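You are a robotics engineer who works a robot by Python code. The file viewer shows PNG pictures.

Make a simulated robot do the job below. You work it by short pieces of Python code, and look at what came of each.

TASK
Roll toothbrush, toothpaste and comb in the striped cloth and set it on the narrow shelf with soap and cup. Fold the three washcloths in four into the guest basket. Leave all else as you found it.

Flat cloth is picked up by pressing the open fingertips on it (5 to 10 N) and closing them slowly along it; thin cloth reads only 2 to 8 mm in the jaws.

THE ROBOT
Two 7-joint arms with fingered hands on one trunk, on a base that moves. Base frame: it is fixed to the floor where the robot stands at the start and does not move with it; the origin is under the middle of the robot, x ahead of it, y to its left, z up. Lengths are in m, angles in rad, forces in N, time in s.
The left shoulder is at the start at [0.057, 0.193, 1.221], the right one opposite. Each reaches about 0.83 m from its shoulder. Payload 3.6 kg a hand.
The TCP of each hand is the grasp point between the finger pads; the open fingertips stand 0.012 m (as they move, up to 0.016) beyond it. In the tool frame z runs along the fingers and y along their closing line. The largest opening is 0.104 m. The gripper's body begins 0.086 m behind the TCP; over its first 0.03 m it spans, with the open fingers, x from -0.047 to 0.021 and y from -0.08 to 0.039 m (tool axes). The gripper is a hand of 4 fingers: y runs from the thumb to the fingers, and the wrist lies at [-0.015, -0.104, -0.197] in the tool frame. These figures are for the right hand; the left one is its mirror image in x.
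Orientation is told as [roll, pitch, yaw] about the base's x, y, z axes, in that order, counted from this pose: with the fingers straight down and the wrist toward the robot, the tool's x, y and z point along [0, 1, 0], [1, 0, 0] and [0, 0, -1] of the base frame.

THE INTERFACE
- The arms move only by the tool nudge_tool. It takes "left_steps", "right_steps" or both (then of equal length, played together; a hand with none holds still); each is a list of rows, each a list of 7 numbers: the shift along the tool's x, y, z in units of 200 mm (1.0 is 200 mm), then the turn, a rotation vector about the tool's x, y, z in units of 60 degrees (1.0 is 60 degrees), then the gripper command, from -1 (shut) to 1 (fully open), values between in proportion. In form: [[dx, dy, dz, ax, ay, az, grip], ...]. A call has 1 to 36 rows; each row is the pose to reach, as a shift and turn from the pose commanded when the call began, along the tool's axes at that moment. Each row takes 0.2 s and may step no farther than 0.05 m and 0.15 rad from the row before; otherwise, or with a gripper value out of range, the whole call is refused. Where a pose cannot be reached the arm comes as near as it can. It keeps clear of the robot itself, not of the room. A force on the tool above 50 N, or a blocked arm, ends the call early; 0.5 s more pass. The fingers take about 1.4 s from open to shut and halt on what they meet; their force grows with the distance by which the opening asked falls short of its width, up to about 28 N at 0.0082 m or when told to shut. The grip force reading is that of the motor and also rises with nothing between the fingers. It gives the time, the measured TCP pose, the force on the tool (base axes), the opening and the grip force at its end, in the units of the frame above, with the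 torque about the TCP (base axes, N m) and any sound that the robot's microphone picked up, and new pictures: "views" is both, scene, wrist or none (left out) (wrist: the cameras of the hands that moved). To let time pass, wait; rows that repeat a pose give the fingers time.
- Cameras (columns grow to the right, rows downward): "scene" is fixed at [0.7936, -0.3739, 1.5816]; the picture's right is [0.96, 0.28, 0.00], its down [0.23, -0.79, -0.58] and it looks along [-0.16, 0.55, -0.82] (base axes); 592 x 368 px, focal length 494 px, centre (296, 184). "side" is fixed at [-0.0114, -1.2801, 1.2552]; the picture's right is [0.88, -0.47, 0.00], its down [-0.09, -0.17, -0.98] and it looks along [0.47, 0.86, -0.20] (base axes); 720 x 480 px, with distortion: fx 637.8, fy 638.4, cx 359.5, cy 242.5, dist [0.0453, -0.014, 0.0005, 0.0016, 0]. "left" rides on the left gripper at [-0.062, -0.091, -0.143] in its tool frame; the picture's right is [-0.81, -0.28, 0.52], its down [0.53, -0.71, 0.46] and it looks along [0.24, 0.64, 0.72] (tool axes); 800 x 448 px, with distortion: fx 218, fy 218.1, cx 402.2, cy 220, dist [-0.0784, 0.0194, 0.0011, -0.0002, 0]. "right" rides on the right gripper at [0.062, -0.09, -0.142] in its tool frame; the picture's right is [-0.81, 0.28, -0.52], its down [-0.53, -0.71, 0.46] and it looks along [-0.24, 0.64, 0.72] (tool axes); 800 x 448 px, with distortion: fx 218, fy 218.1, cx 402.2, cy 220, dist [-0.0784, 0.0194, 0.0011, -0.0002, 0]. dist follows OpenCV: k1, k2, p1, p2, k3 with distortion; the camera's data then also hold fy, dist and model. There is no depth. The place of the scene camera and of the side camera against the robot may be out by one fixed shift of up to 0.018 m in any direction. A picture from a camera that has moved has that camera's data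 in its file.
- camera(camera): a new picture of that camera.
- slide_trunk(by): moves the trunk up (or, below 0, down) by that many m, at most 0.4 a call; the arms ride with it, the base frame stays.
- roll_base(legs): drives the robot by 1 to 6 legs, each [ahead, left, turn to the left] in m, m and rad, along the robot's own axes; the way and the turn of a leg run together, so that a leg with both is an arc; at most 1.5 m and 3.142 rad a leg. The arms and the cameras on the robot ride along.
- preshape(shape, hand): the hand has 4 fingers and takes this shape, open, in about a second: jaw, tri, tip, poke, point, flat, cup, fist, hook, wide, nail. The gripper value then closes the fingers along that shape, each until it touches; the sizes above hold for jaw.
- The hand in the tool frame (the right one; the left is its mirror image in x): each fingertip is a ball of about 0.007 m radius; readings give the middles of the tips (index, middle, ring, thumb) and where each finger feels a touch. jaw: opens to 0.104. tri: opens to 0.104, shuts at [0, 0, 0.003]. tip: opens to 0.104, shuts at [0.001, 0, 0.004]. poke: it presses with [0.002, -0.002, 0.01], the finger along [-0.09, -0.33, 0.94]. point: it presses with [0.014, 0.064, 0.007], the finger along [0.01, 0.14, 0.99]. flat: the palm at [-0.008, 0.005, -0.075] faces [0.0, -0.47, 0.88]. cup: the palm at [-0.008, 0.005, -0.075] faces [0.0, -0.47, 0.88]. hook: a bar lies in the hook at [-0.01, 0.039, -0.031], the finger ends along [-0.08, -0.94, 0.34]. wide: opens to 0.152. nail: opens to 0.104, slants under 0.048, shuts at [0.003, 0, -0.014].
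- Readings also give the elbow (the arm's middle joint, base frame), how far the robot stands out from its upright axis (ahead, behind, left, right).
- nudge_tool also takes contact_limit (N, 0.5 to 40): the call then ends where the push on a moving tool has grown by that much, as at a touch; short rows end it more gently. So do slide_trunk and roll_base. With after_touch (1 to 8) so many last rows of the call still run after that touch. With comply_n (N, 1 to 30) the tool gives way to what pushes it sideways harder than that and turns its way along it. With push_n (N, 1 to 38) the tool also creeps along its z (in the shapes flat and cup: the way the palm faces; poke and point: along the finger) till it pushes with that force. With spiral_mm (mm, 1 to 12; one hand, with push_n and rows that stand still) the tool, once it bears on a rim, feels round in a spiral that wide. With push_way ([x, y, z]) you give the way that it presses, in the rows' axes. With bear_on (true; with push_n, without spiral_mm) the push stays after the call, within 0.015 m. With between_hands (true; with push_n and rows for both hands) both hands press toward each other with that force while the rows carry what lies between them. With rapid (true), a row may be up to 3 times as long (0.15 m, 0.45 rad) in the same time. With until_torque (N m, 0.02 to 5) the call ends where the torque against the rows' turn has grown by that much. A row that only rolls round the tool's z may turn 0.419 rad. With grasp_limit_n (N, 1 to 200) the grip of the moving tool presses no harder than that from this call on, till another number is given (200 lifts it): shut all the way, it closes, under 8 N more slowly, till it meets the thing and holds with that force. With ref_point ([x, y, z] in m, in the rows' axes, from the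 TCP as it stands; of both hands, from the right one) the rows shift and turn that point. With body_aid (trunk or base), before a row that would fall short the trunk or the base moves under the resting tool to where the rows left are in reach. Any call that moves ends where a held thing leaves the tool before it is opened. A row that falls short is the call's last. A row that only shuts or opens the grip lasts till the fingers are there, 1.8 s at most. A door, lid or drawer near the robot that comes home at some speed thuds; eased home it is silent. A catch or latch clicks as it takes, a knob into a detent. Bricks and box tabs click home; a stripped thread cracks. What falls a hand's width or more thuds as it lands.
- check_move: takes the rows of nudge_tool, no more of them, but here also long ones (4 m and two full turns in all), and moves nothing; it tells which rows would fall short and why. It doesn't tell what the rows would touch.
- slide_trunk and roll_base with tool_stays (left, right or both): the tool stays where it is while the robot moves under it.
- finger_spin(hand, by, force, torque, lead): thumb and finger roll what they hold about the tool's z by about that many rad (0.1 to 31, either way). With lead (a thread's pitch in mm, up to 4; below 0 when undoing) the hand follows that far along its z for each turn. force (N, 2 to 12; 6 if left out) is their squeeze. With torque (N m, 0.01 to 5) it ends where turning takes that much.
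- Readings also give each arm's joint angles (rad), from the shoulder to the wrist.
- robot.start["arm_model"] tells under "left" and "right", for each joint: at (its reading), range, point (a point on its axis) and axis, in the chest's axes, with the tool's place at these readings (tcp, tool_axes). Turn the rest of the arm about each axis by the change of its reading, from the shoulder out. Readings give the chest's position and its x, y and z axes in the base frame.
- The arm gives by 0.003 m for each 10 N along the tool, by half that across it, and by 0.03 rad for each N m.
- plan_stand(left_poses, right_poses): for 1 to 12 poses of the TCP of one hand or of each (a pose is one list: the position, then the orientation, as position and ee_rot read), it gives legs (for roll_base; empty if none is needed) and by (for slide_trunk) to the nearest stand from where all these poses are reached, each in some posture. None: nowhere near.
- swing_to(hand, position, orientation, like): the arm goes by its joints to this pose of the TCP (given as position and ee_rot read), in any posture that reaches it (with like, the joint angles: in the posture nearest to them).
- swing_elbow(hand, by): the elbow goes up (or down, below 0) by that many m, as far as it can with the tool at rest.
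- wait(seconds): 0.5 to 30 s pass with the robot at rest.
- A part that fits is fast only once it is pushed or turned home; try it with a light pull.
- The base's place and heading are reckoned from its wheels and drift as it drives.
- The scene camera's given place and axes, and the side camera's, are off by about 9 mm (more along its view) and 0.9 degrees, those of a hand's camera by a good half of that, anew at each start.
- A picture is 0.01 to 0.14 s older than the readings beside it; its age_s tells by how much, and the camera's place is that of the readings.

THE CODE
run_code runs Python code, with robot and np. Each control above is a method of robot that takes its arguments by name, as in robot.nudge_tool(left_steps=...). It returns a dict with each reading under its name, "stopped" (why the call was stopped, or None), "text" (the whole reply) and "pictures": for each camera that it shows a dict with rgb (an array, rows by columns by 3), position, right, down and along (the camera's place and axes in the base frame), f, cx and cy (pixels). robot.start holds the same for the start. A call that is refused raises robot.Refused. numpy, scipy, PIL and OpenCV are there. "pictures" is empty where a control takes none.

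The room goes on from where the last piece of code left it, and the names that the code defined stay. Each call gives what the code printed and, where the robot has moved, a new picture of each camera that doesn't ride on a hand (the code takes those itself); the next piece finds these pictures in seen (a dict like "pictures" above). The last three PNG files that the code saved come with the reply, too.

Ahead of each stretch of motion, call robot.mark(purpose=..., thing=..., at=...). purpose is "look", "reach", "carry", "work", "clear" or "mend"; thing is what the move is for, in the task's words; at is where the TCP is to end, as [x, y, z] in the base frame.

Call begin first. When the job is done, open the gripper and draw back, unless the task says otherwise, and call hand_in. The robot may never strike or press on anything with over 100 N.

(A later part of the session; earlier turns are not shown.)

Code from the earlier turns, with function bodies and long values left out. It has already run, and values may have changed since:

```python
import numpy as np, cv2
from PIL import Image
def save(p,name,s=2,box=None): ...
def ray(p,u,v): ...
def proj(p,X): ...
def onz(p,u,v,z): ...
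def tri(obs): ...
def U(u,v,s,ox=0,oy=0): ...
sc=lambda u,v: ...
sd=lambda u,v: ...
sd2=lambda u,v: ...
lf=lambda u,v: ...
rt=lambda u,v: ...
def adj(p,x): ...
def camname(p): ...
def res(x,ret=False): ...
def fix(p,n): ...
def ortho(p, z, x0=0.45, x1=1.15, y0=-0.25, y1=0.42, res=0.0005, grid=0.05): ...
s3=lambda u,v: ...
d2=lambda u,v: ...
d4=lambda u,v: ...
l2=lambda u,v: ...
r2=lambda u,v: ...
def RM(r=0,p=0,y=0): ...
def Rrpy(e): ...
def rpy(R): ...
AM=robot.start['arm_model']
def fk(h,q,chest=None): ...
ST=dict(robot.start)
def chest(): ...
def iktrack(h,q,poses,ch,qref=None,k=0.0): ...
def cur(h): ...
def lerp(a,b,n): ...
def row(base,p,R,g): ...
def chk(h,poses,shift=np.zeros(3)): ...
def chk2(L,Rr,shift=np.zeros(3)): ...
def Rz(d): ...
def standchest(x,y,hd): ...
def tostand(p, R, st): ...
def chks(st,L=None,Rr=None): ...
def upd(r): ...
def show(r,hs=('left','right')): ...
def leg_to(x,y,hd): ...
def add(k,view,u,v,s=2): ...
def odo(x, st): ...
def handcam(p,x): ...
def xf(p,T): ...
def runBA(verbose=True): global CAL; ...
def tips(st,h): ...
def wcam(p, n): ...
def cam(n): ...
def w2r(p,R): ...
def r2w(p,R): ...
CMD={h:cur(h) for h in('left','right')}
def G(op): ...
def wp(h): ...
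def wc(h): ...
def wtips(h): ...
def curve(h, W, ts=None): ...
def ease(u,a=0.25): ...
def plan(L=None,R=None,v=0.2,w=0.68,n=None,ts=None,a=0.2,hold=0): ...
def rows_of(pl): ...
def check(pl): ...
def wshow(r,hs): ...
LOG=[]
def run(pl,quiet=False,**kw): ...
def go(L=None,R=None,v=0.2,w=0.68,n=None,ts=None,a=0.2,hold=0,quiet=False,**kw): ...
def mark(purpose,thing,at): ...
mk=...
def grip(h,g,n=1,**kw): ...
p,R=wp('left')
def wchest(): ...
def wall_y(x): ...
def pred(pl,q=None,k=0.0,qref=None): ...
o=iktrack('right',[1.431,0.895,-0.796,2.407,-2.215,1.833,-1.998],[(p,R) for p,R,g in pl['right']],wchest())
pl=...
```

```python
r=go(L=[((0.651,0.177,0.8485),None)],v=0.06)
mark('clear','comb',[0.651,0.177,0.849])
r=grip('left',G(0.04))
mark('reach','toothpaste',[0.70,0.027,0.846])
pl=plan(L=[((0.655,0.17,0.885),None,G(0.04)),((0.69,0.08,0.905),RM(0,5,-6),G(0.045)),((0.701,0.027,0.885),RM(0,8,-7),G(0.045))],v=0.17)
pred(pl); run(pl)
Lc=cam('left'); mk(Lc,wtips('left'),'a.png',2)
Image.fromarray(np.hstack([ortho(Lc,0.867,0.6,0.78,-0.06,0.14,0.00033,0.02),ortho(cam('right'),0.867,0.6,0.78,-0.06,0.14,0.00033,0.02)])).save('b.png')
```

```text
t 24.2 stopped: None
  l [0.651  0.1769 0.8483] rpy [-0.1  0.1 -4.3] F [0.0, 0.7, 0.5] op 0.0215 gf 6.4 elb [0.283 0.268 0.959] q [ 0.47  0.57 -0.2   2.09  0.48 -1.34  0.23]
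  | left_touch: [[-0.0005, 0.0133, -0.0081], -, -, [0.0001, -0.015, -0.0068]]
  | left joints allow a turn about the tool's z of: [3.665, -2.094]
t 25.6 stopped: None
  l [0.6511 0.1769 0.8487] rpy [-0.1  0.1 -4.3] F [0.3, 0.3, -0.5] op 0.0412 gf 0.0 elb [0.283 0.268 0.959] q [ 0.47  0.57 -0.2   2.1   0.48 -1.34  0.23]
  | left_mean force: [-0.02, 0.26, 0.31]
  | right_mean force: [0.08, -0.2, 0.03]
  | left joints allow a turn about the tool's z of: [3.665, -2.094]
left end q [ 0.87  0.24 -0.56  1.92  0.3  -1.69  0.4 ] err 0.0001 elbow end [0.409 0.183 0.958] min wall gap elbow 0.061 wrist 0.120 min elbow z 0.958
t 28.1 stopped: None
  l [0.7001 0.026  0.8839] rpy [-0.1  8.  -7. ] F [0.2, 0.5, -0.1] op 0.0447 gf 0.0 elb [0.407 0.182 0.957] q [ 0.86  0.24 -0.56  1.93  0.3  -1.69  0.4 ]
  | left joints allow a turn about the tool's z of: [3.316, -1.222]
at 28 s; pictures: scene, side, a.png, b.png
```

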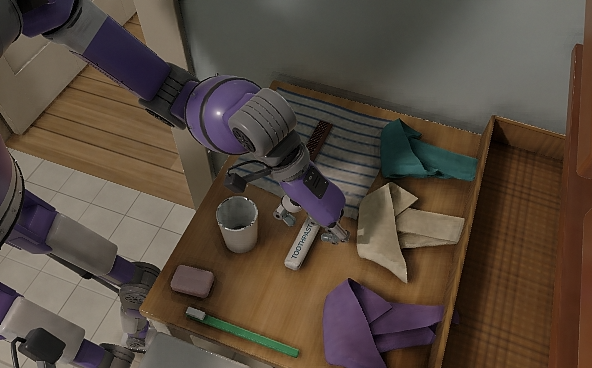

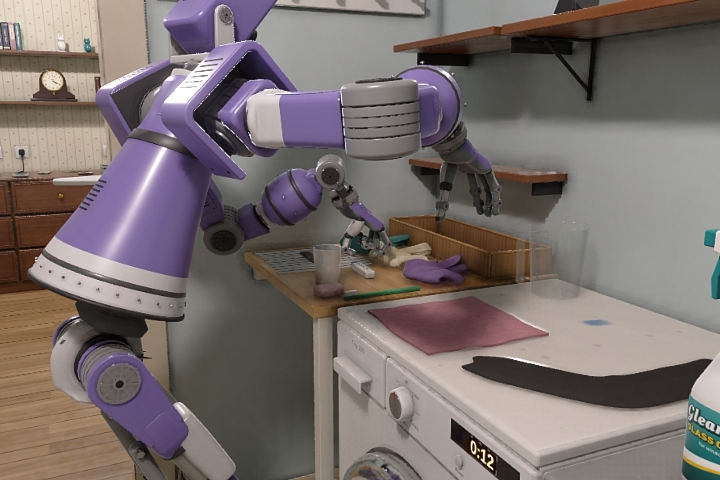

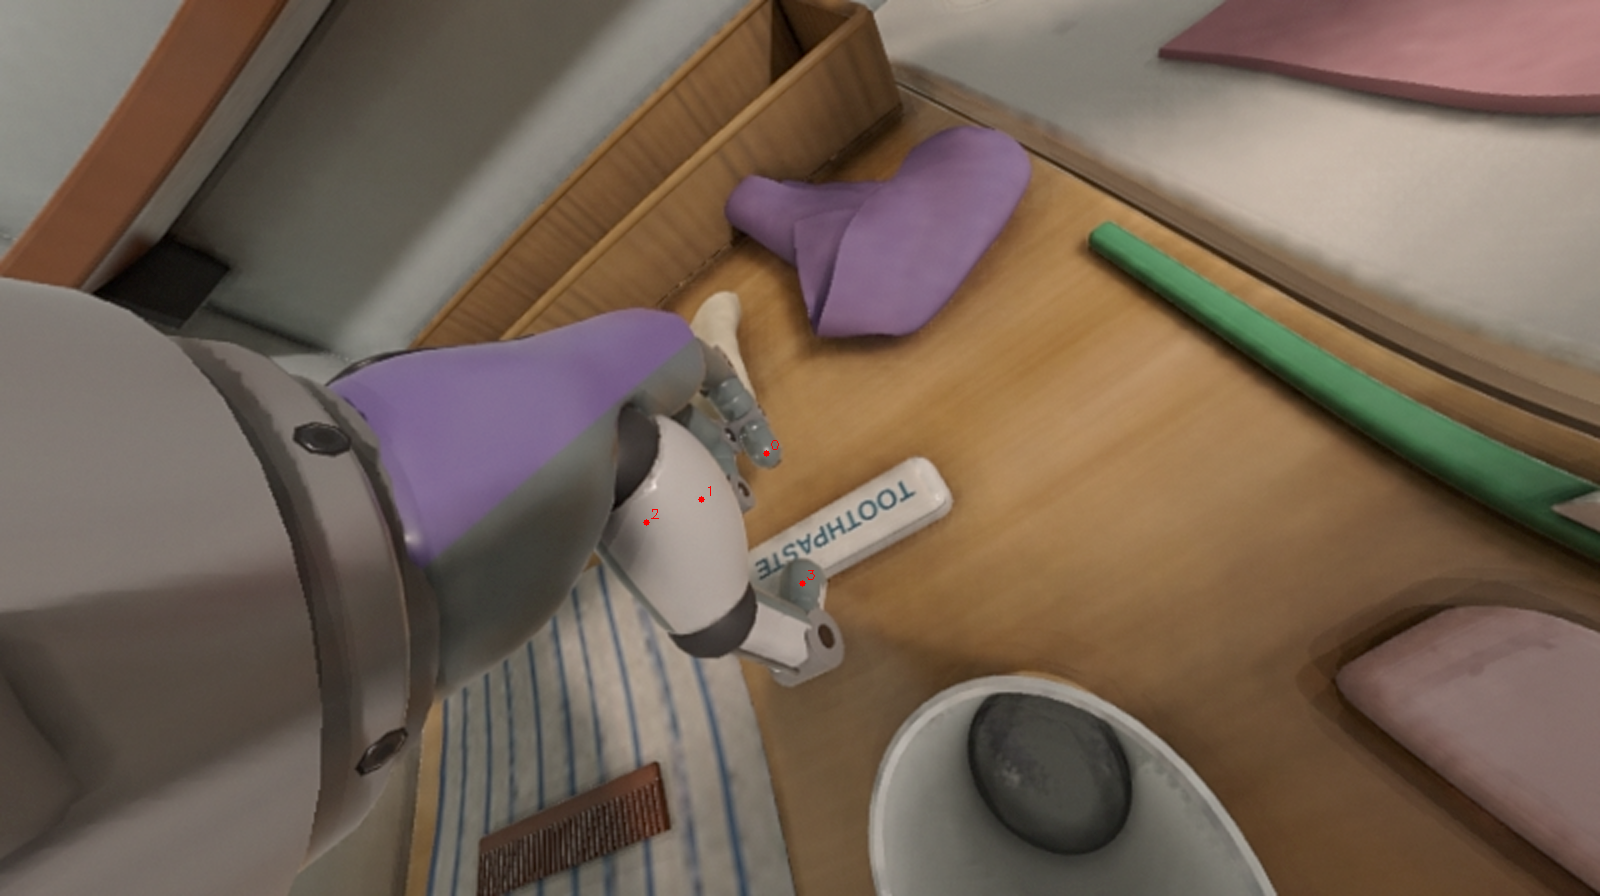

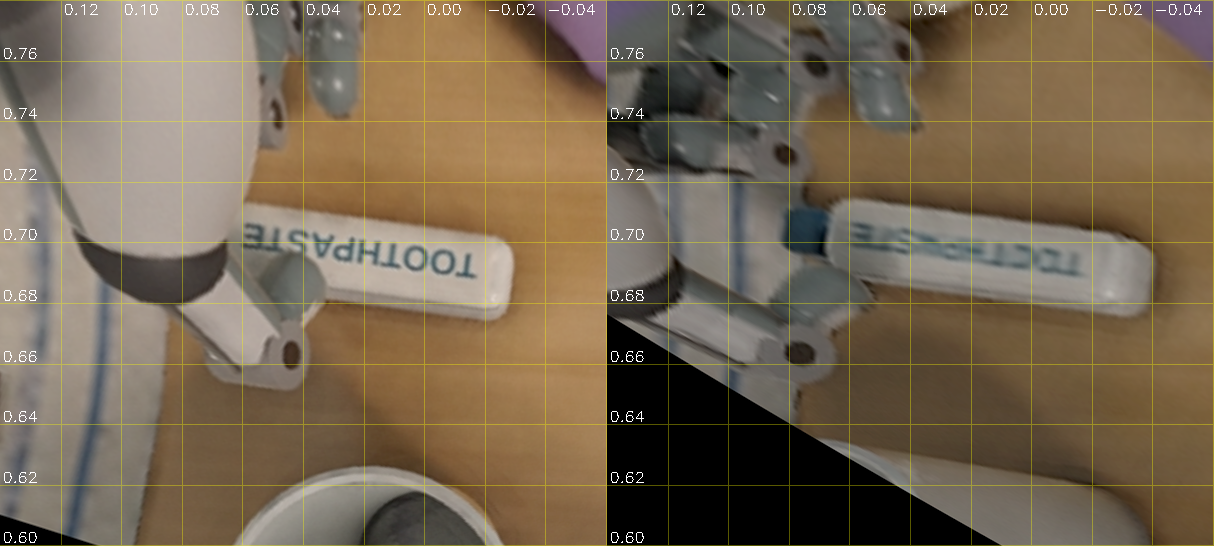

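```python
print([onz(Lc,*U(u,v,2),0.856).round(4) for u,v in[(657,763),(670,828),(482,843)]])
r=go(L=[((0.695,0.025,0.847),RM(0,5,-7),G(0.044))],v=0.1)
r=grip('left',-1,grasp_limit_n=10)
mark('carry','toothpaste',[0.653,0.223,0.856])
pl=plan(L=[((0.693,0.04,0.885),None),((0.667,0.17,0.895),RM(0,5,-5)),((0.653,0.223,0.870),RM(0,5,-4))],v=0.16)
pred(pl); run(pl)
Lc=cam('left'); mk(Lc,wtips('left'),'a.png',4,(280,150,560,400))
```

```text
[array([0.6596, 0.1523, 0.856 ]), array([0.634, 0.154, 0.856]), array([0.6742, 0.2879, 0.856 ])]
t 28.8 stopped: None
  l [0.6936 0.0255 0.849 ] rpy [ 0.3  5.1 -6.9] F [-0.2, -1.1, 2.9] op 0.0447 gf 0.0 elb [0.377 0.186 0.945] q [ 0.77  0.27 -0.58  1.92  0.23 -1.54  0.4 ]
  | left_touch: [-, [0.0094, 0.0132, -0.0231], -, -]
  | left joints allow a turn about the tool's z of: [3.491, -1.396]
t 30.7 stopped: None
  l [0.6943 0.0269 0.8463] rpy [ 0.2  5.1 -6.9] F [-0.5, 1.2, 2.6] op 0.0212 gf 9.5 elb [0.379 0.184 0.945] q [ 0.77  0.27 -0.58  1.92  0.23 -1.54  0.4 ]
  | left_mean force: [0.12, -0.01, 1.86]
  | left_touch: [[0.0005, 0.0117, -0.0084], -, -, [-0.0028, -0.0146, -0.0142]]
  | right_mean force: [-0.2, 0.15, -0.23]
  | left joints allow a turn about the tool's z of: [3.491, -1.396]
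left end q [ 0.56  0.64 -0.13  2.02  0.64 -1.45  0.16] err 0.0000 elbow end [0.3   0.292 0.976] min wall gap elbow 0.040 wrist 0.074 min elbow z 0.945
t 33.8 stopped: None
  l [0.6498 0.2227 0.8701] rpy [ 0.1  5.  -4. ] F [-0.3, -0.2, -0.1] op 0.0205 gf 10.0 elb [0.299 0.291 0.975] q [ 0.55  0.64 -0.12  2.03  0.63 -1.45  0.16]
  | left_touch: [[0.0006, 0.013, -0.0097], -, -, [-0.0021, -0.0133, -0.0128]]
  | left joints allow a turn about the tool's z of: [3.316, -2.269]
at 34 s; pictures: scene, side, a.png
```

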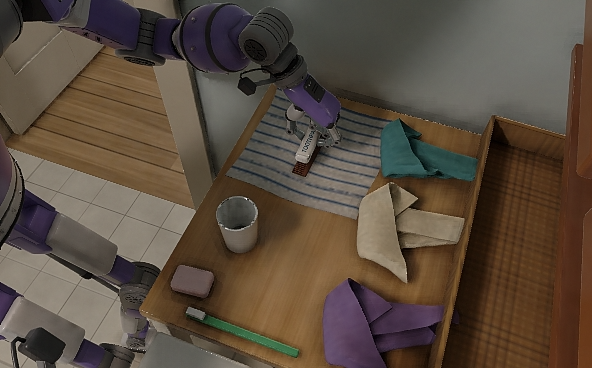

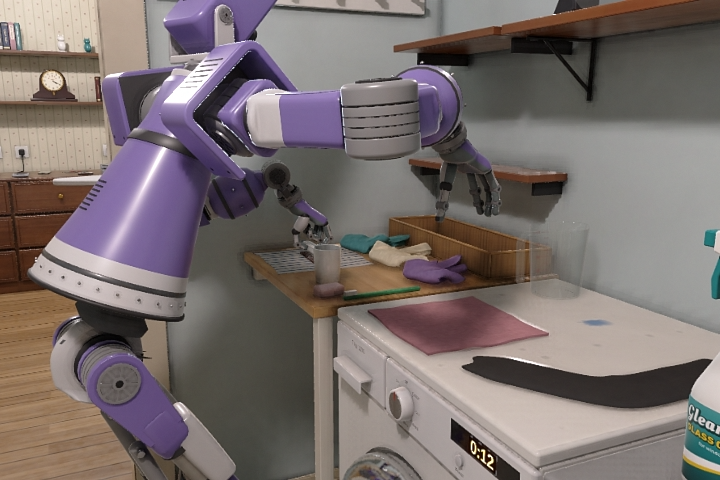

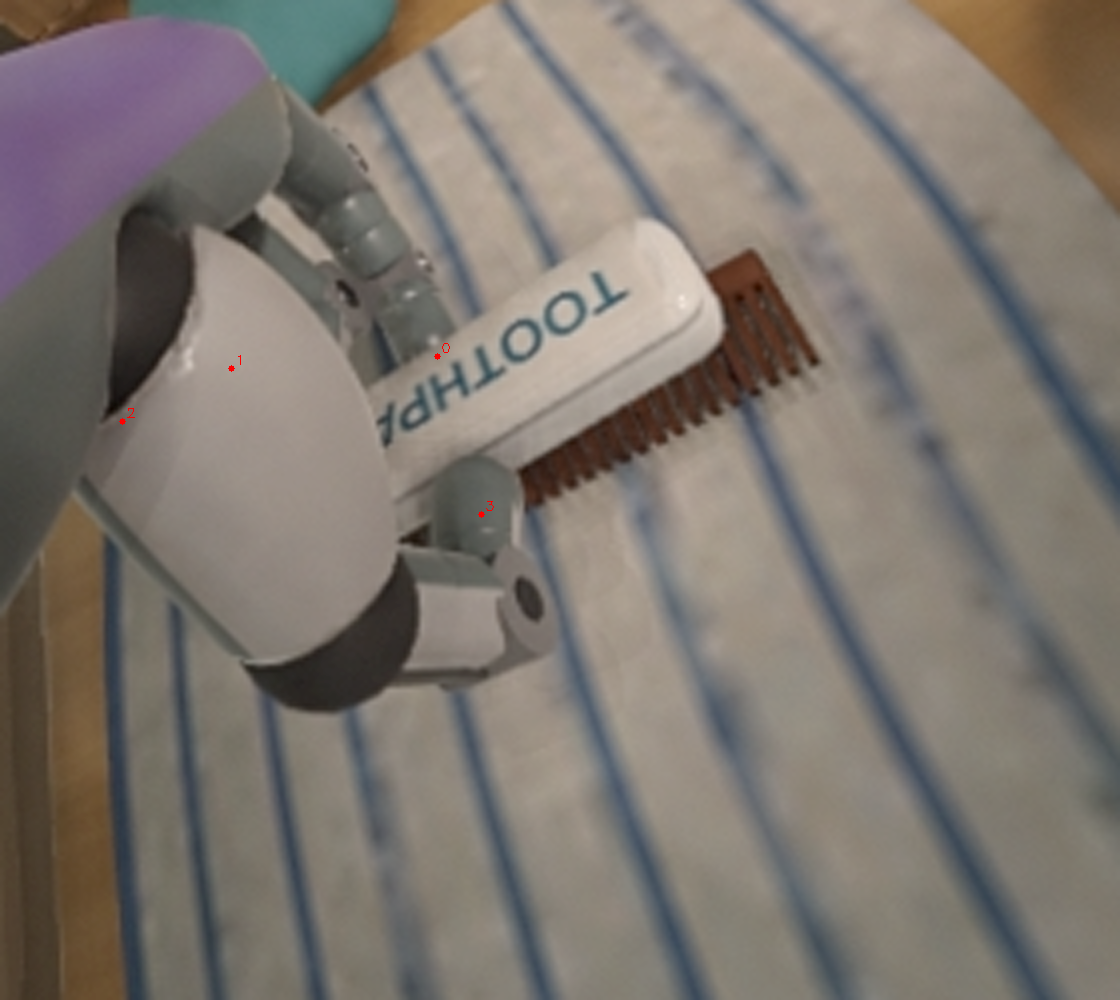

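```python
_run0=run
def run(pl,quiet=False,**kw):
    r=_run0(pl,quiet,**kw)
    for h in pl:
        if np.linalg.norm(ST[h+'_ft_force'])<1.5 and np.linalg.norm(CMD[h][0]-cur(h)[0])>0.0015: CMD[h]=(cur(h)[0],CMD[h][1])
    return r
CMD['left']=(cur('left')[0],CMD['left'][1])
r=go(L=[((0.653,0.223,0.854),RM(0,5,-6))],v=0.05)
mark('clear','toothpaste',[0.653,0.223,0.854])
r=grip('left',G(0.044))
mark('reach','toothbrush',[0.648,-0.148,0.843])
pl=plan(L=[((0.657,0.215,0.895),None,G(0.044)),((0.72,0.06,0.94),RM(0,0,-45),G(0.035)),((0.675,-0.125,0.925),RM(0,0,-88),G(0.026)),((0.649,-0.148,0.875),RM(0,0,-93.2),G(0.026))],v=0.2)
pred(pl)
# clearance of the hand and its camera to the cup
def handpts(h,p,R):
    s=-1 if h=='left' else 1
    T=np.array([[0.062*s,-0.091,-0.143],[0,-0.06,-0.05],[0,-0.08,-0.1],[-0.03*s,-0.08,-0.1],[-0.015*s,-0.104,-0.197],[0,0.05,-0.03],[0,0,0]]); rad=np.array([0.025,0.012,0.012,0.012,0.07,0.015,0.01])
    return p+T@R.T,rad
CUP=np.array([0.592,0.002])
def cupgap(pl):
    for h,o in pl.items():
        m=9
        for p,R,g in o:
            X,rad=handpts(h,p,R); dr=np.maximum(np.linalg.norm(X[:,:2]-CUP,axis=1)-0.035,0); dz=np.maximum(X[:,2]-0.932,0); m=min(m,(np.hypot(dr,dz)-rad).min())
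        print(h,'cup gap %.3f'%m)
cupgap(pl)
if check(pl):
    run(pl)
    Lc=cam('left'); mk(Lc,wtips('left'),'a.png',2)
    Image.fromarray(np.hstack([ortho(Lc,0.856,0.54,0.78,-0.22,-0.06,0.00033,0.02),ortho(cam('right'),0.856,0.54,0.78,-0.22,-0.06,0.00033,0.02)])).save('b.png')
    Image.fromarray(ortho(cam('scene'),0.86,0.5,0.85,0.0,0.4,0.0004,0.05)).save('c.png')
```

```text
t 34.6 stopped: None
  l [0.6542 0.2238 0.8543] rpy [ 0.2  4.9 -5.9] F [-0.1, -0.3, -0.3] op 0.0203 gf 9.9 elb [0.298 0.288 0.972] q [ 0.54  0.64 -0.14  1.98  0.64 -1.39  0.12]
  | left_touch: [[-0.0004, 0.0123, -0.01], -, -, [-0.002, -0.0136, -0.0144]]
  | left joints allow a turn about the tool's z of: [3.316, -2.618]
t 36.4 stopped: None
  l [0.6541 0.2238 0.8546] rpy [ 0.2  5.  -5.8] F [0.2, 0.5, -0.9] op 0.0443 gf 0.1 elb [0.295 0.288 0.977] q [ 0.54  0.64 -0.14  1.98  0.64 -1.4   0.12]
  | left_mean force: [0.04, -0.08, 0.05]
  | right_mean force: [-0.08, -0.12, -0.08]
  | left joints allow a turn about the tool's z of: [3.316, -2.618]
left end q [ 1.06  0.1  -0.84  1.6   1.05 -1.5  -0.77] err 0.0002 elbow end [0.463 0.139 0.986] min wall gap elbow 0.036 wrist 0.071 min elbow z 0.975
left cup gap 0.060
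check 24 rows: every row is in reach
t 41.5 stopped: None
  l [ 0.651  -0.1483  0.8742] rpy [ -0.3   0.1 -93. ] F [0.0, 0.4, 0.9] op 0.0262 gf 0.1 elb [0.47  0.148 0.994] q [ 1.11  0.13 -0.9   1.59  1.1  -1.45 -0.74]
  | left joints allow a turn about the tool's z of: [2.443, -2.269]
at 42 s; pictures: scene, side, a.png, b.png, c.png
```

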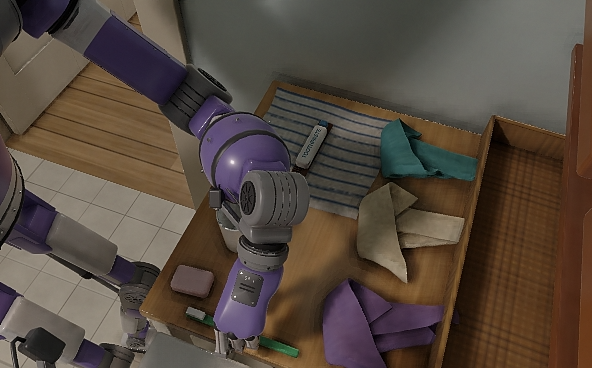

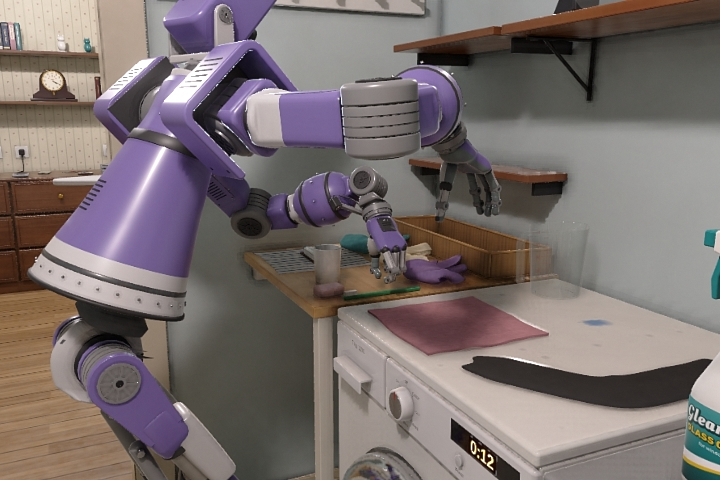

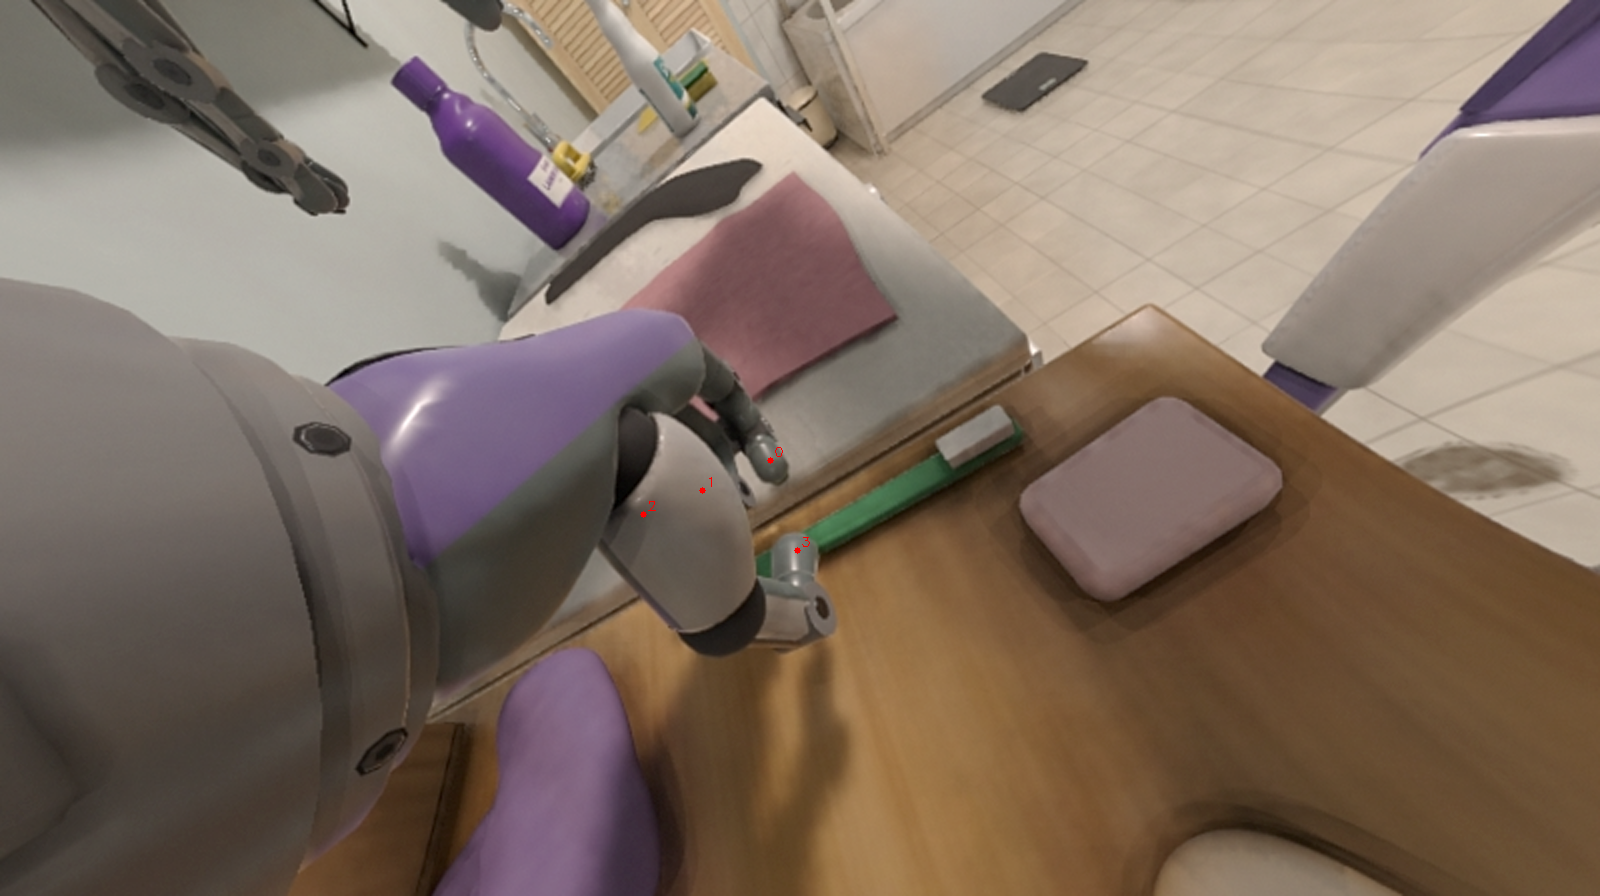

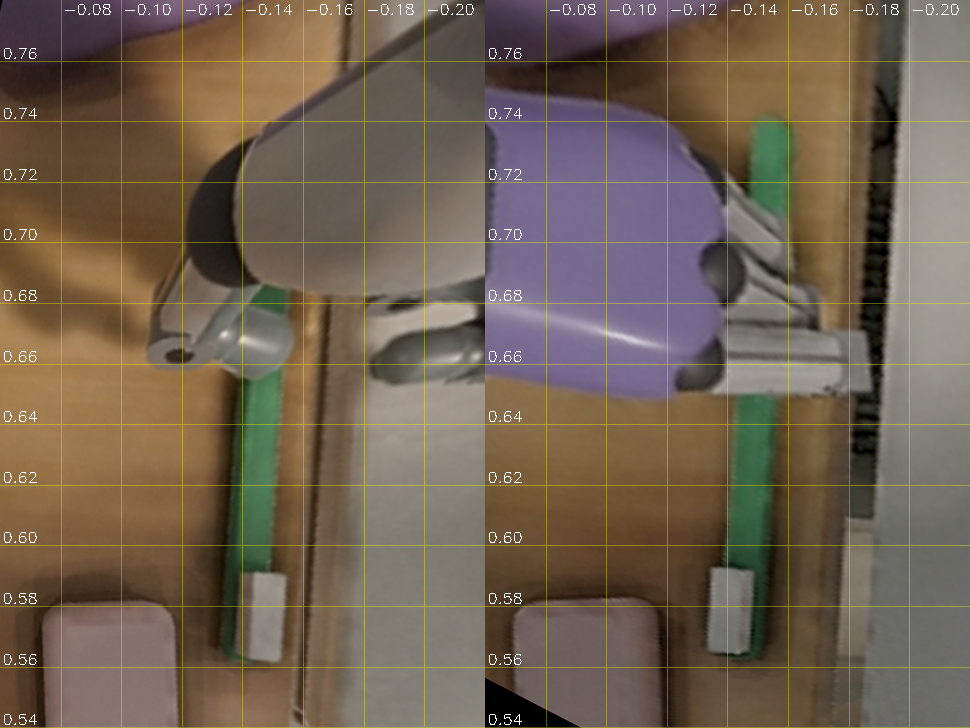

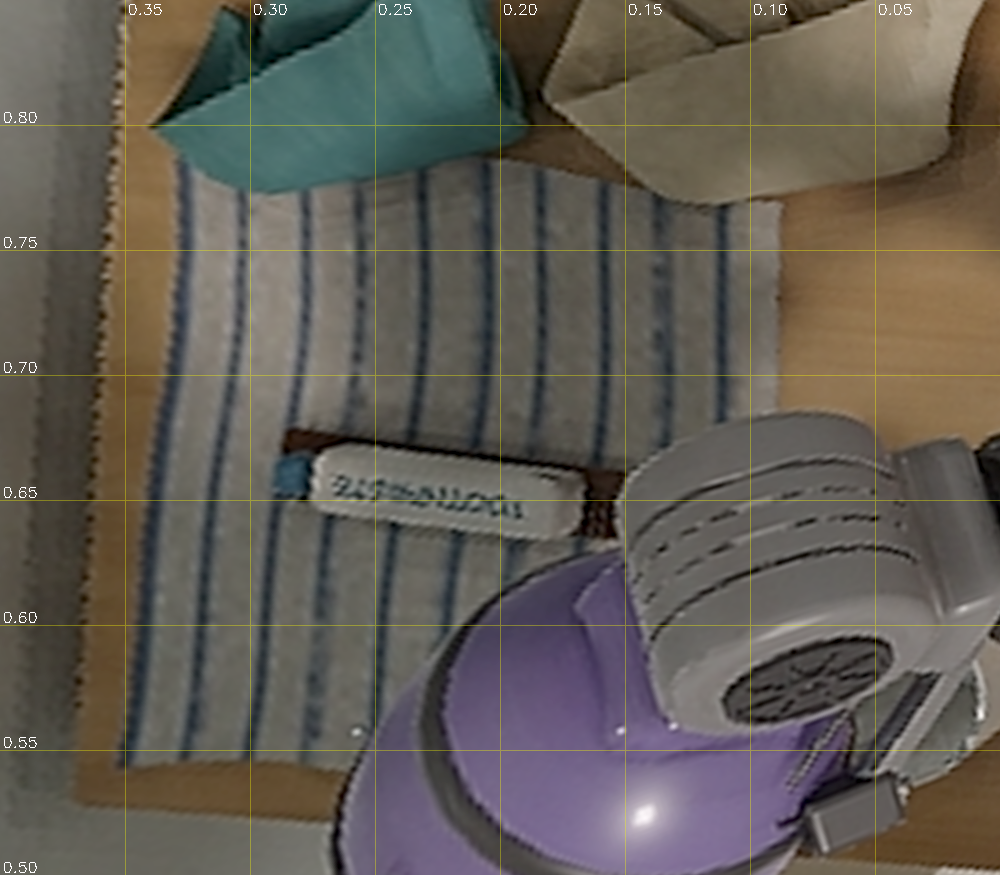

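```python
r=go(L=[((0.649,-0.1475,0.844),None,G(0.026))],v=0.08)
r=grip('left',-1,n=2,grasp_limit_n=6)
mark('carry','toothbrush',[0.614,0.229,0.85])
pl=plan(L=[((0.652,-0.146,0.875),None),((0.70,-0.06,0.935),RM(0,0,-80)),((0.71,0.09,0.94),RM(0,-5,-45)),((0.635,0.21,0.91),RM(0,-15,-10)),((0.612,0.229,0.872),RM(0,-20,-6))],v=0.18)
pred(pl); cupgap(pl)
m=9
for p,R,g in pl['left']:
    X=p+np.outer(np.linspace(-0.09,0.09,10),R[:,0])+np.array([0,0,0.006]); m=min(m,np.hypot(np.maximum(np.linalg.norm(X[:,:2]-CUP,axis=1)-0.035,0),np.maximum(X[:,2]-0.932,0)).min())
print('brush-cup gap',m)
if m>0.012 and 0.003<ST['left_opening']<0.016 and check(pl):
    run(pl)
    Lc=cam('left'); mk(Lc,wtips('left'),'a.png',2)
```

```text
t 42.4 stopped: None
  l [ 0.648  -0.1466  0.8442] rpy [ -0.3   0.1 -93. ] F [0.0, -0.1, 0.2] op 0.0262 gf 0.1 elb [0.463 0.149 0.986] q [ 1.07  0.13 -0.92  1.54  1.08 -1.4  -0.8 ]
  | left joints allow a turn about the tool's z of: [1.92, -2.269]
t 44.3 stopped: None
  l [ 0.6481 -0.1464  0.8446] rpy [ -0.3   0.1 -93. ] F [-0.1, -0.2, 1.1] op 0.0074 gf 6.3 elb [0.463 0.149 0.986] q [ 1.07  0.13 -0.92  1.54  1.08 -1.4  -0.8 ]
  | left_mean force: [0.1, 0.1, 0.23]
  | left_touch: [[-0.0017, 0.0034, -0.0111], -, -, [-0.0024, -0.0067, -0.0128]]
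  | right_mean force: [0.07, -0.09, -0.01]
  | left joints allow a turn about the tool's z of: [1.92, -2.269]
left end q [-0.    0.68  0.14  2.22  0.63 -0.77  0.07] err 0.0001 elbow end [0.163 0.287 0.989] min wall gap elbow 0.013 wrist 0.065 min elbow z 0.986
left cup gap 0.036
brush-cup gap 0.014811536512302822
check 24 rows: every row is in reach
t 49.5 stopped: None
  l [0.6135 0.2281 0.8716] rpy [ -0.2 -19.9  -5.7] F [0.7, -0.1, 0.1] op 0.0073 gf 6.0 elb [0.164 0.284 0.986] q [ 0.    0.66  0.15  2.22  0.64 -0.78  0.05]
  | left_touch: [[-0.0018, 0.0046, -0.0122], -, -, [-0.0019, -0.0071, -0.013]]
  | left joints allow a turn about the tool's z of: [3.84, -0.873]
at 50 s; pictures: scene, side, a.png
```

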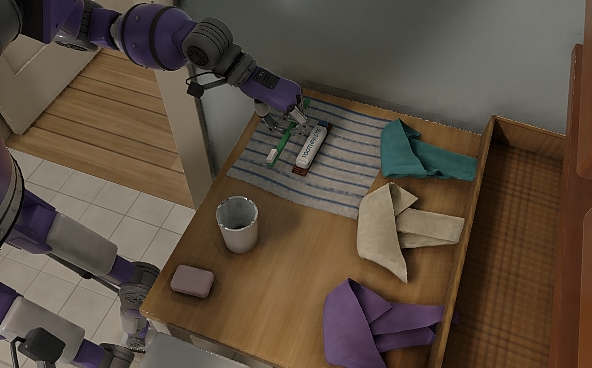

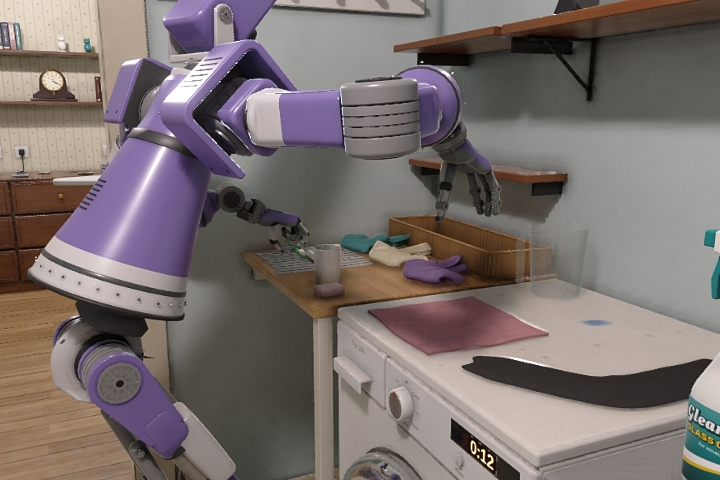

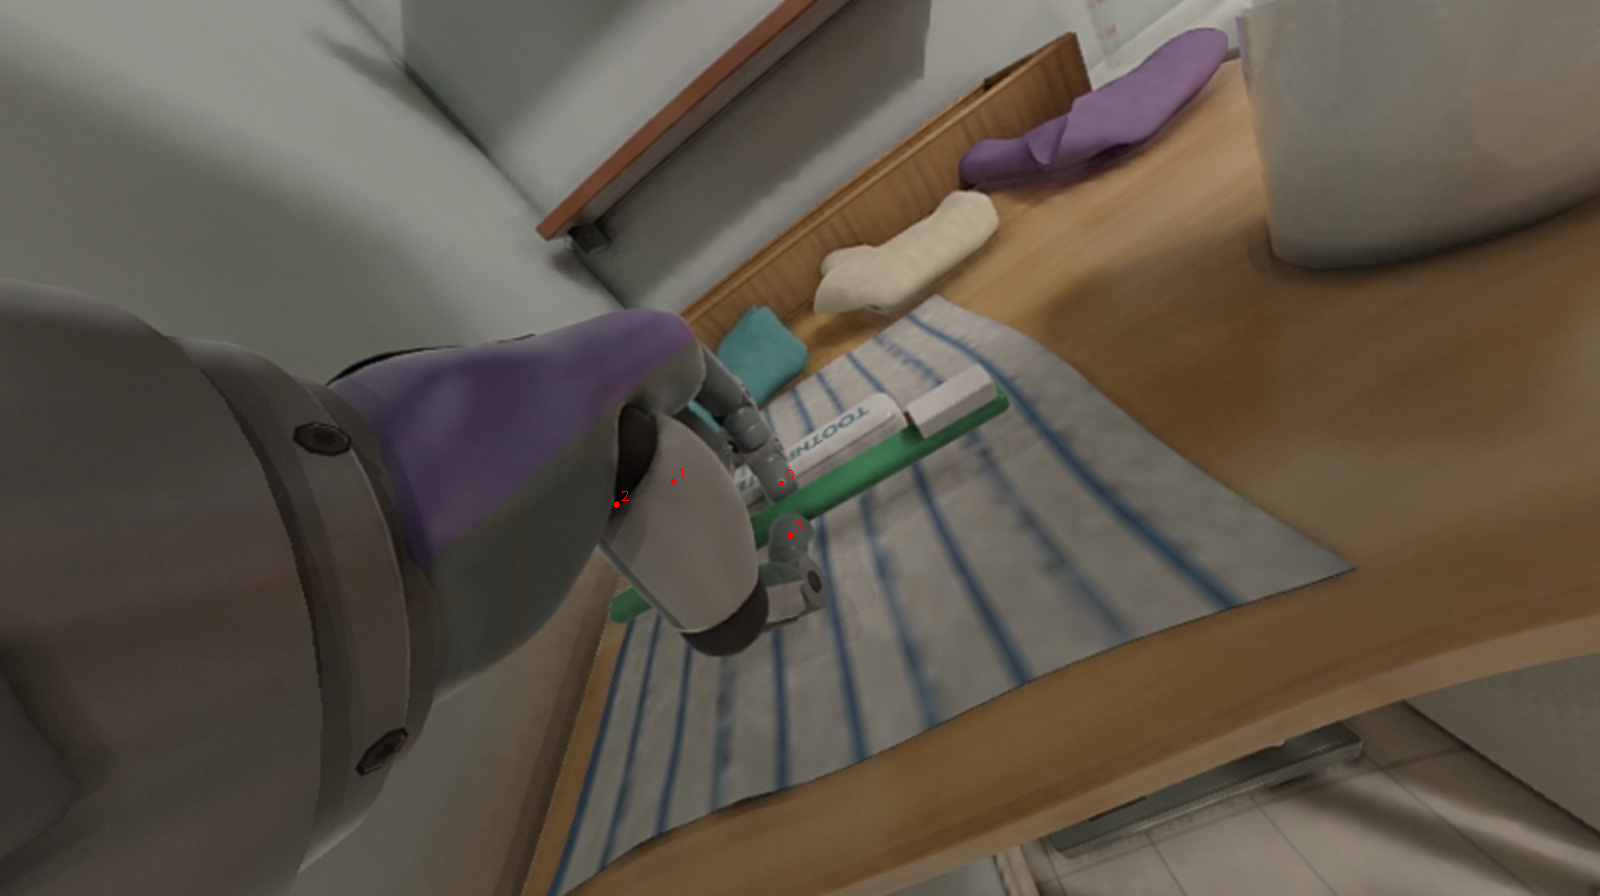

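```python
r=go(L=[((0.623,0.229,0.852),None)],v=0.06)
mark('clear','toothbrush',[0.59,0.26,0.91])
r=grip('left',G(0.016))
pl=plan(L=[((0.619,0.231,0.875),None,G(0.016)),((0.60,0.26,0.905),RM(0,0,-4),G(0.03))],v=0.12)
pred(pl); run(pl)
Image.fromarray(ortho(cam('scene'),0.856,0.5,0.85,0.0,0.4,0.0004,0.05)).save('c.png')
mk(cam('left'),wtips('left'),'a.png',2)
```

```text
t 50.4 stopped: None
  l [0.6228 0.2286 0.8519] rpy [ -0.3 -19.9  -5.7] F [0.8, 0.3, 0.1] op 0.0069 gf 5.9 elb [0.17  0.281 0.98 ] q [ 0.04  0.64  0.1   2.14  0.62 -0.74  0.03]
  | left_touch: [[-0.0018, 0.0044, -0.0111], -, -, [-0.0025, -0.0082, -0.0134]]
  | left joints allow a turn about the tool's z of: [4.538, -0.873]
t 51.5 stopped: None
  l [0.6234 0.2288 0.8522] rpy [ -0.1 -19.7  -5.8] F [0.8, 0.4, 2.3] op 0.0162 gf 0.1 elb [0.17  0.281 0.98 ] q [ 0.04  0.65  0.1   2.15  0.62 -0.74  0.03]
  | left_mean force: [0.48, -0.1, 1.0]
  | left_touch: [-, -, -, [-0.0001, -0.0401, -0.0109]]
  | right_mean force: [0.05, 0.07, 0.25]
  | left joints allow a turn about the tool's z of: [4.538, -0.873]
left end q [ 0.25  0.89  0.11  2.21  0.82 -1.26  0.23] err 0.0001 elbow end [0.224 0.341 1.026] min wall gap elbow -0.004 wrist 0.041 min elbow z 0.982
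t 53.5 stopped: None
  l [0.5992 0.2615 0.9043] rpy [-0.2  0.1 -4. ] F [-0.6, -0.4, 0.4] op 0.0305 gf 0.0 elb [0.223 0.341 1.024] q [ 0.26  0.89  0.12  2.21  0.83 -1.27  0.22]
  | left joints allow a turn about the tool's z of: [3.491, -1.047]
at 55 s; pictures: scene, side, c.png, a.png
```

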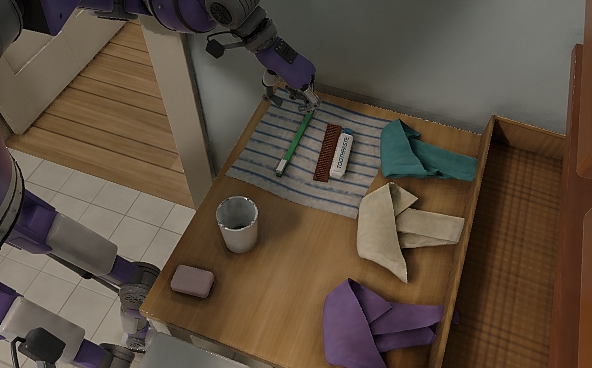

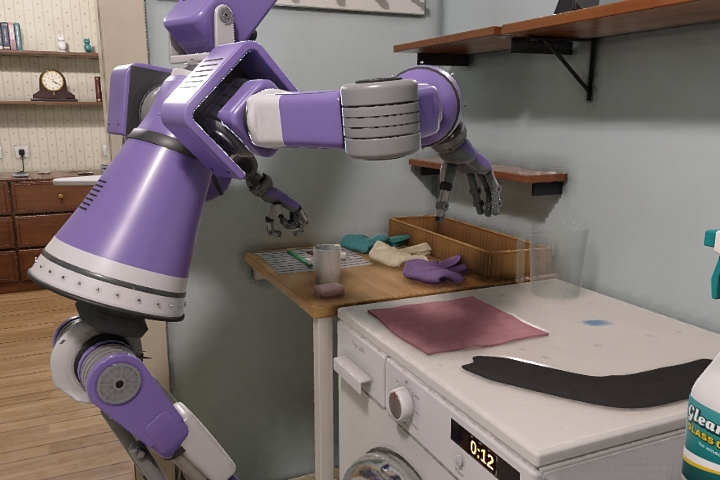

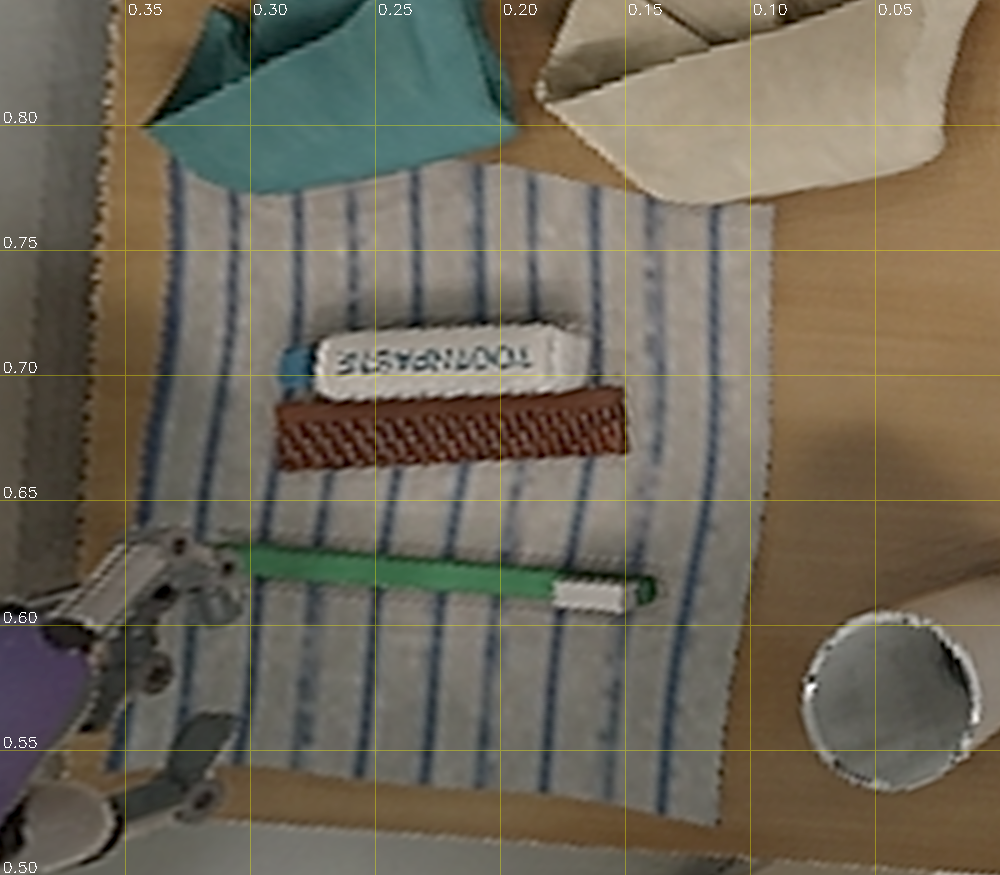

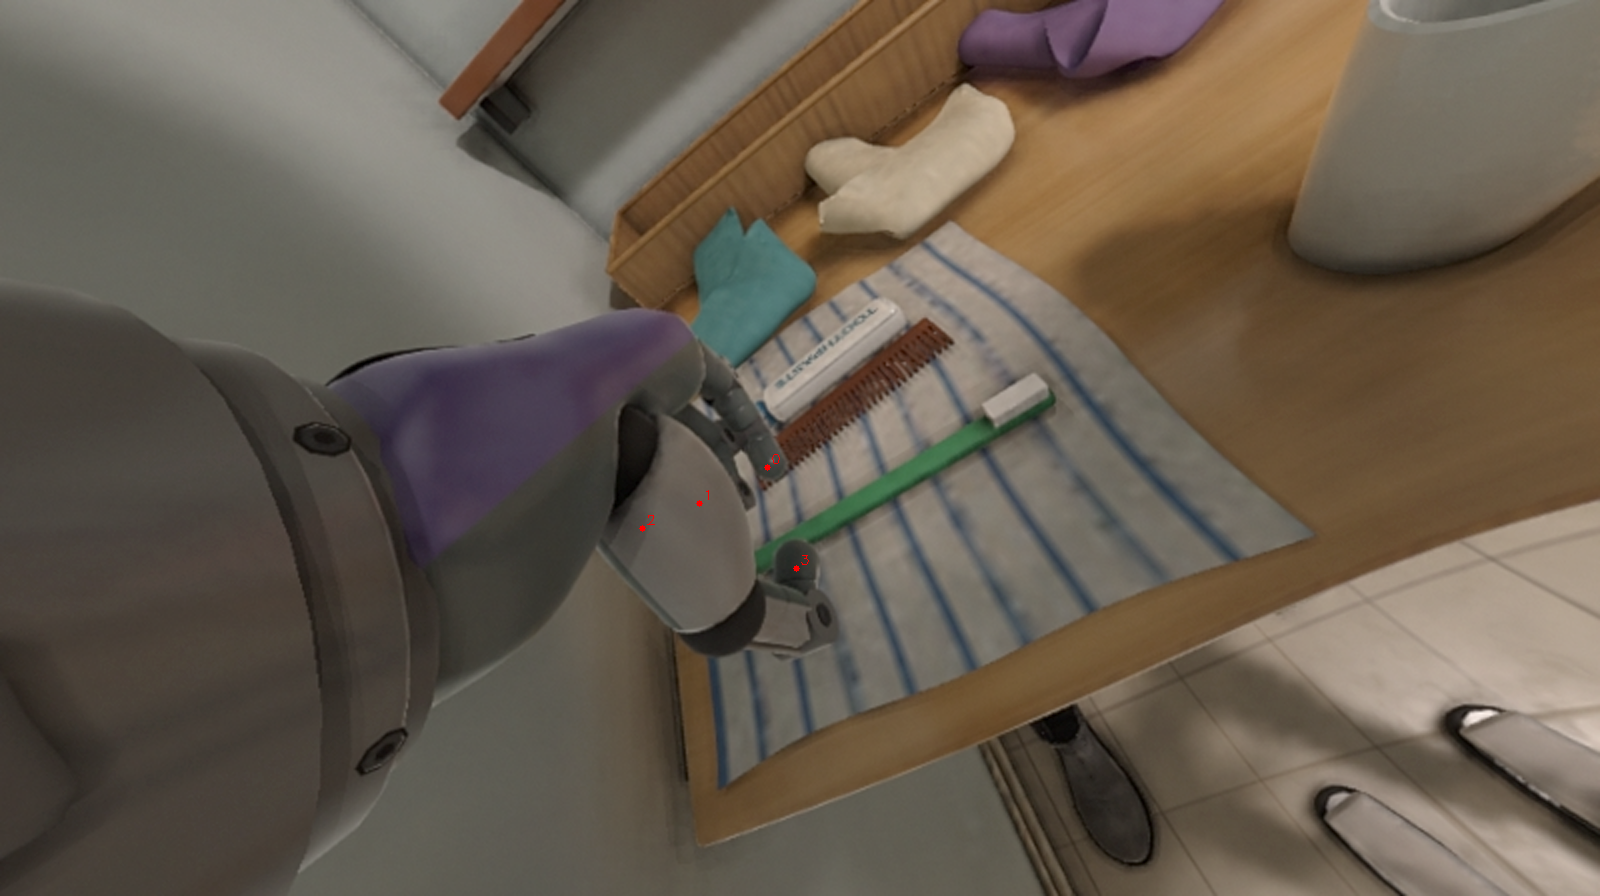

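```python
print(ST['stands out'],ST['robot x, y, heading'])
print([ (l['clock'],l['left_ft_force']) for l in LOG[-3:]])
def selfmotion(h,p,R,q,n=12,step=0.15):
    ch=wchest(); out=[]; rg=np.array(AM[h]['range'])
    for sg in(1,-1):
        qq=iktrack(h,q,[(p,R)]*3,ch)[-1][0]; prev=None
        for i in range(n):
            t,Rt,pts,ax=fk(h,qq,ch); J=np.vstack([np.cross(ax,t-pts).T,ax.T]); nv=np.linalg.svd(J)[2][-1]
            if prev is None: nv=nv*sg*np.sign(nv[2])
            elif nv@prev<0: nv=-nv
            prev=nv; q2=qq+nv*step
            if (q2<rg[:,0]).any() or (q2>rg[:,1]).any(): break
            o=iktrack(h,q2,[(p,R)],ch)[-1]; qq=o[0]; out.append((sg*(i+1),qq.round(2),o[2][3].round(3)))
    return sorted(out,key=lambda a:a[0])
for a in selfmotion('left',*wp('left'),ST['left_joint angles'],8): print(a)
Sc=cam('scene'); Dc=cam('side'); Rc=cam('right')
mk(Rc,None,'a.png',2)
mk(Dc,[r2w(ST['left_elbow'],np.eye(3))[0]],'b.png',4,(100,100,400,330))
```

```text
[0.502, 0.26, 0.514, 0.57] [0.227, -0.0992, 0.141]
[(50.4, [0.8, 0.3, 0.1]), (51.5, [0.8, 0.4, 2.3]), (53.5, [-0.6, -0.4, 0.4])]
(-8, array([ 0.51,  1.45, -0.48,  2.21,  0.85, -0.8 ,  0.69]), array([0.246, 0.409, 1.174]))
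(-7, array([ 0.42,  1.43, -0.37,  2.21,  0.85, -0.83,  0.66]), array([0.243, 0.407, 1.166]))
(-6, array([ 0.34,  1.39, -0.27,  2.21,  0.86, -0.86,  0.62]), array([0.239, 0.405, 1.155]))
(-5, array([ 0.28,  1.33, -0.17,  2.21,  0.87, -0.91,  0.57]), array([0.234, 0.401, 1.139]))
(-4, array([ 0.24,  1.25, -0.09,  2.21,  0.87, -0.97,  0.51]), array([0.229, 0.394, 1.118]))
(-3, array([ 0.23,  1.17, -0.03,  2.21,  0.87, -1.04,  0.44]), array([0.225, 0.384, 1.095]))
(-2, array([ 0.23,  1.08,  0.03,  2.21,  0.86, -1.12,  0.36]), array([0.222, 0.372, 1.071]))
(-1, array([ 0.24,  0.98,  0.08,  2.21,  0.85, -1.19,  0.29]), array([0.222, 0.357, 1.047]))
(1, array([ 0.27,  0.79,  0.16,  2.21,  0.81, -1.34,  0.15]), array([0.227, 0.322, 1.003]))
(2, array([ 0.29,  0.7 ,  0.2 ,  2.21,  0.78, -1.42,  0.07]), array([0.233, 0.303, 0.984]))
(3, array([ 0.32,  0.61,  0.24,  2.21,  0.74, -1.49, -0.  ]), array([0.24 , 0.282, 0.967]))
(4, array([ 0.35,  0.51,  0.28,  2.21,  0.7 , -1.55, -0.08]), array([0.25 , 0.26 , 0.952]))
(5, array([ 0.38,  0.43,  0.32,  2.21,  0.66, -1.62, -0.15]), array([0.261, 0.238, 0.94 ]))
(6, array([ 0.41,  0.34,  0.36,  2.21,  0.61, -1.68, -0.23]), array([0.273, 0.216, 0.931]))
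(7, array([ 0.45,  0.25,  0.41,  2.21,  0.56, -1.73, -0.31]), array([0.287, 0.194, 0.924]))
(8, array([ 0.49,  0.17,  0.45,  2.21,  0.51, -1.78, -0.4 ]), array([0.302, 0.173, 0.919]))
at 58 s; pictures: a.png, b.png
```

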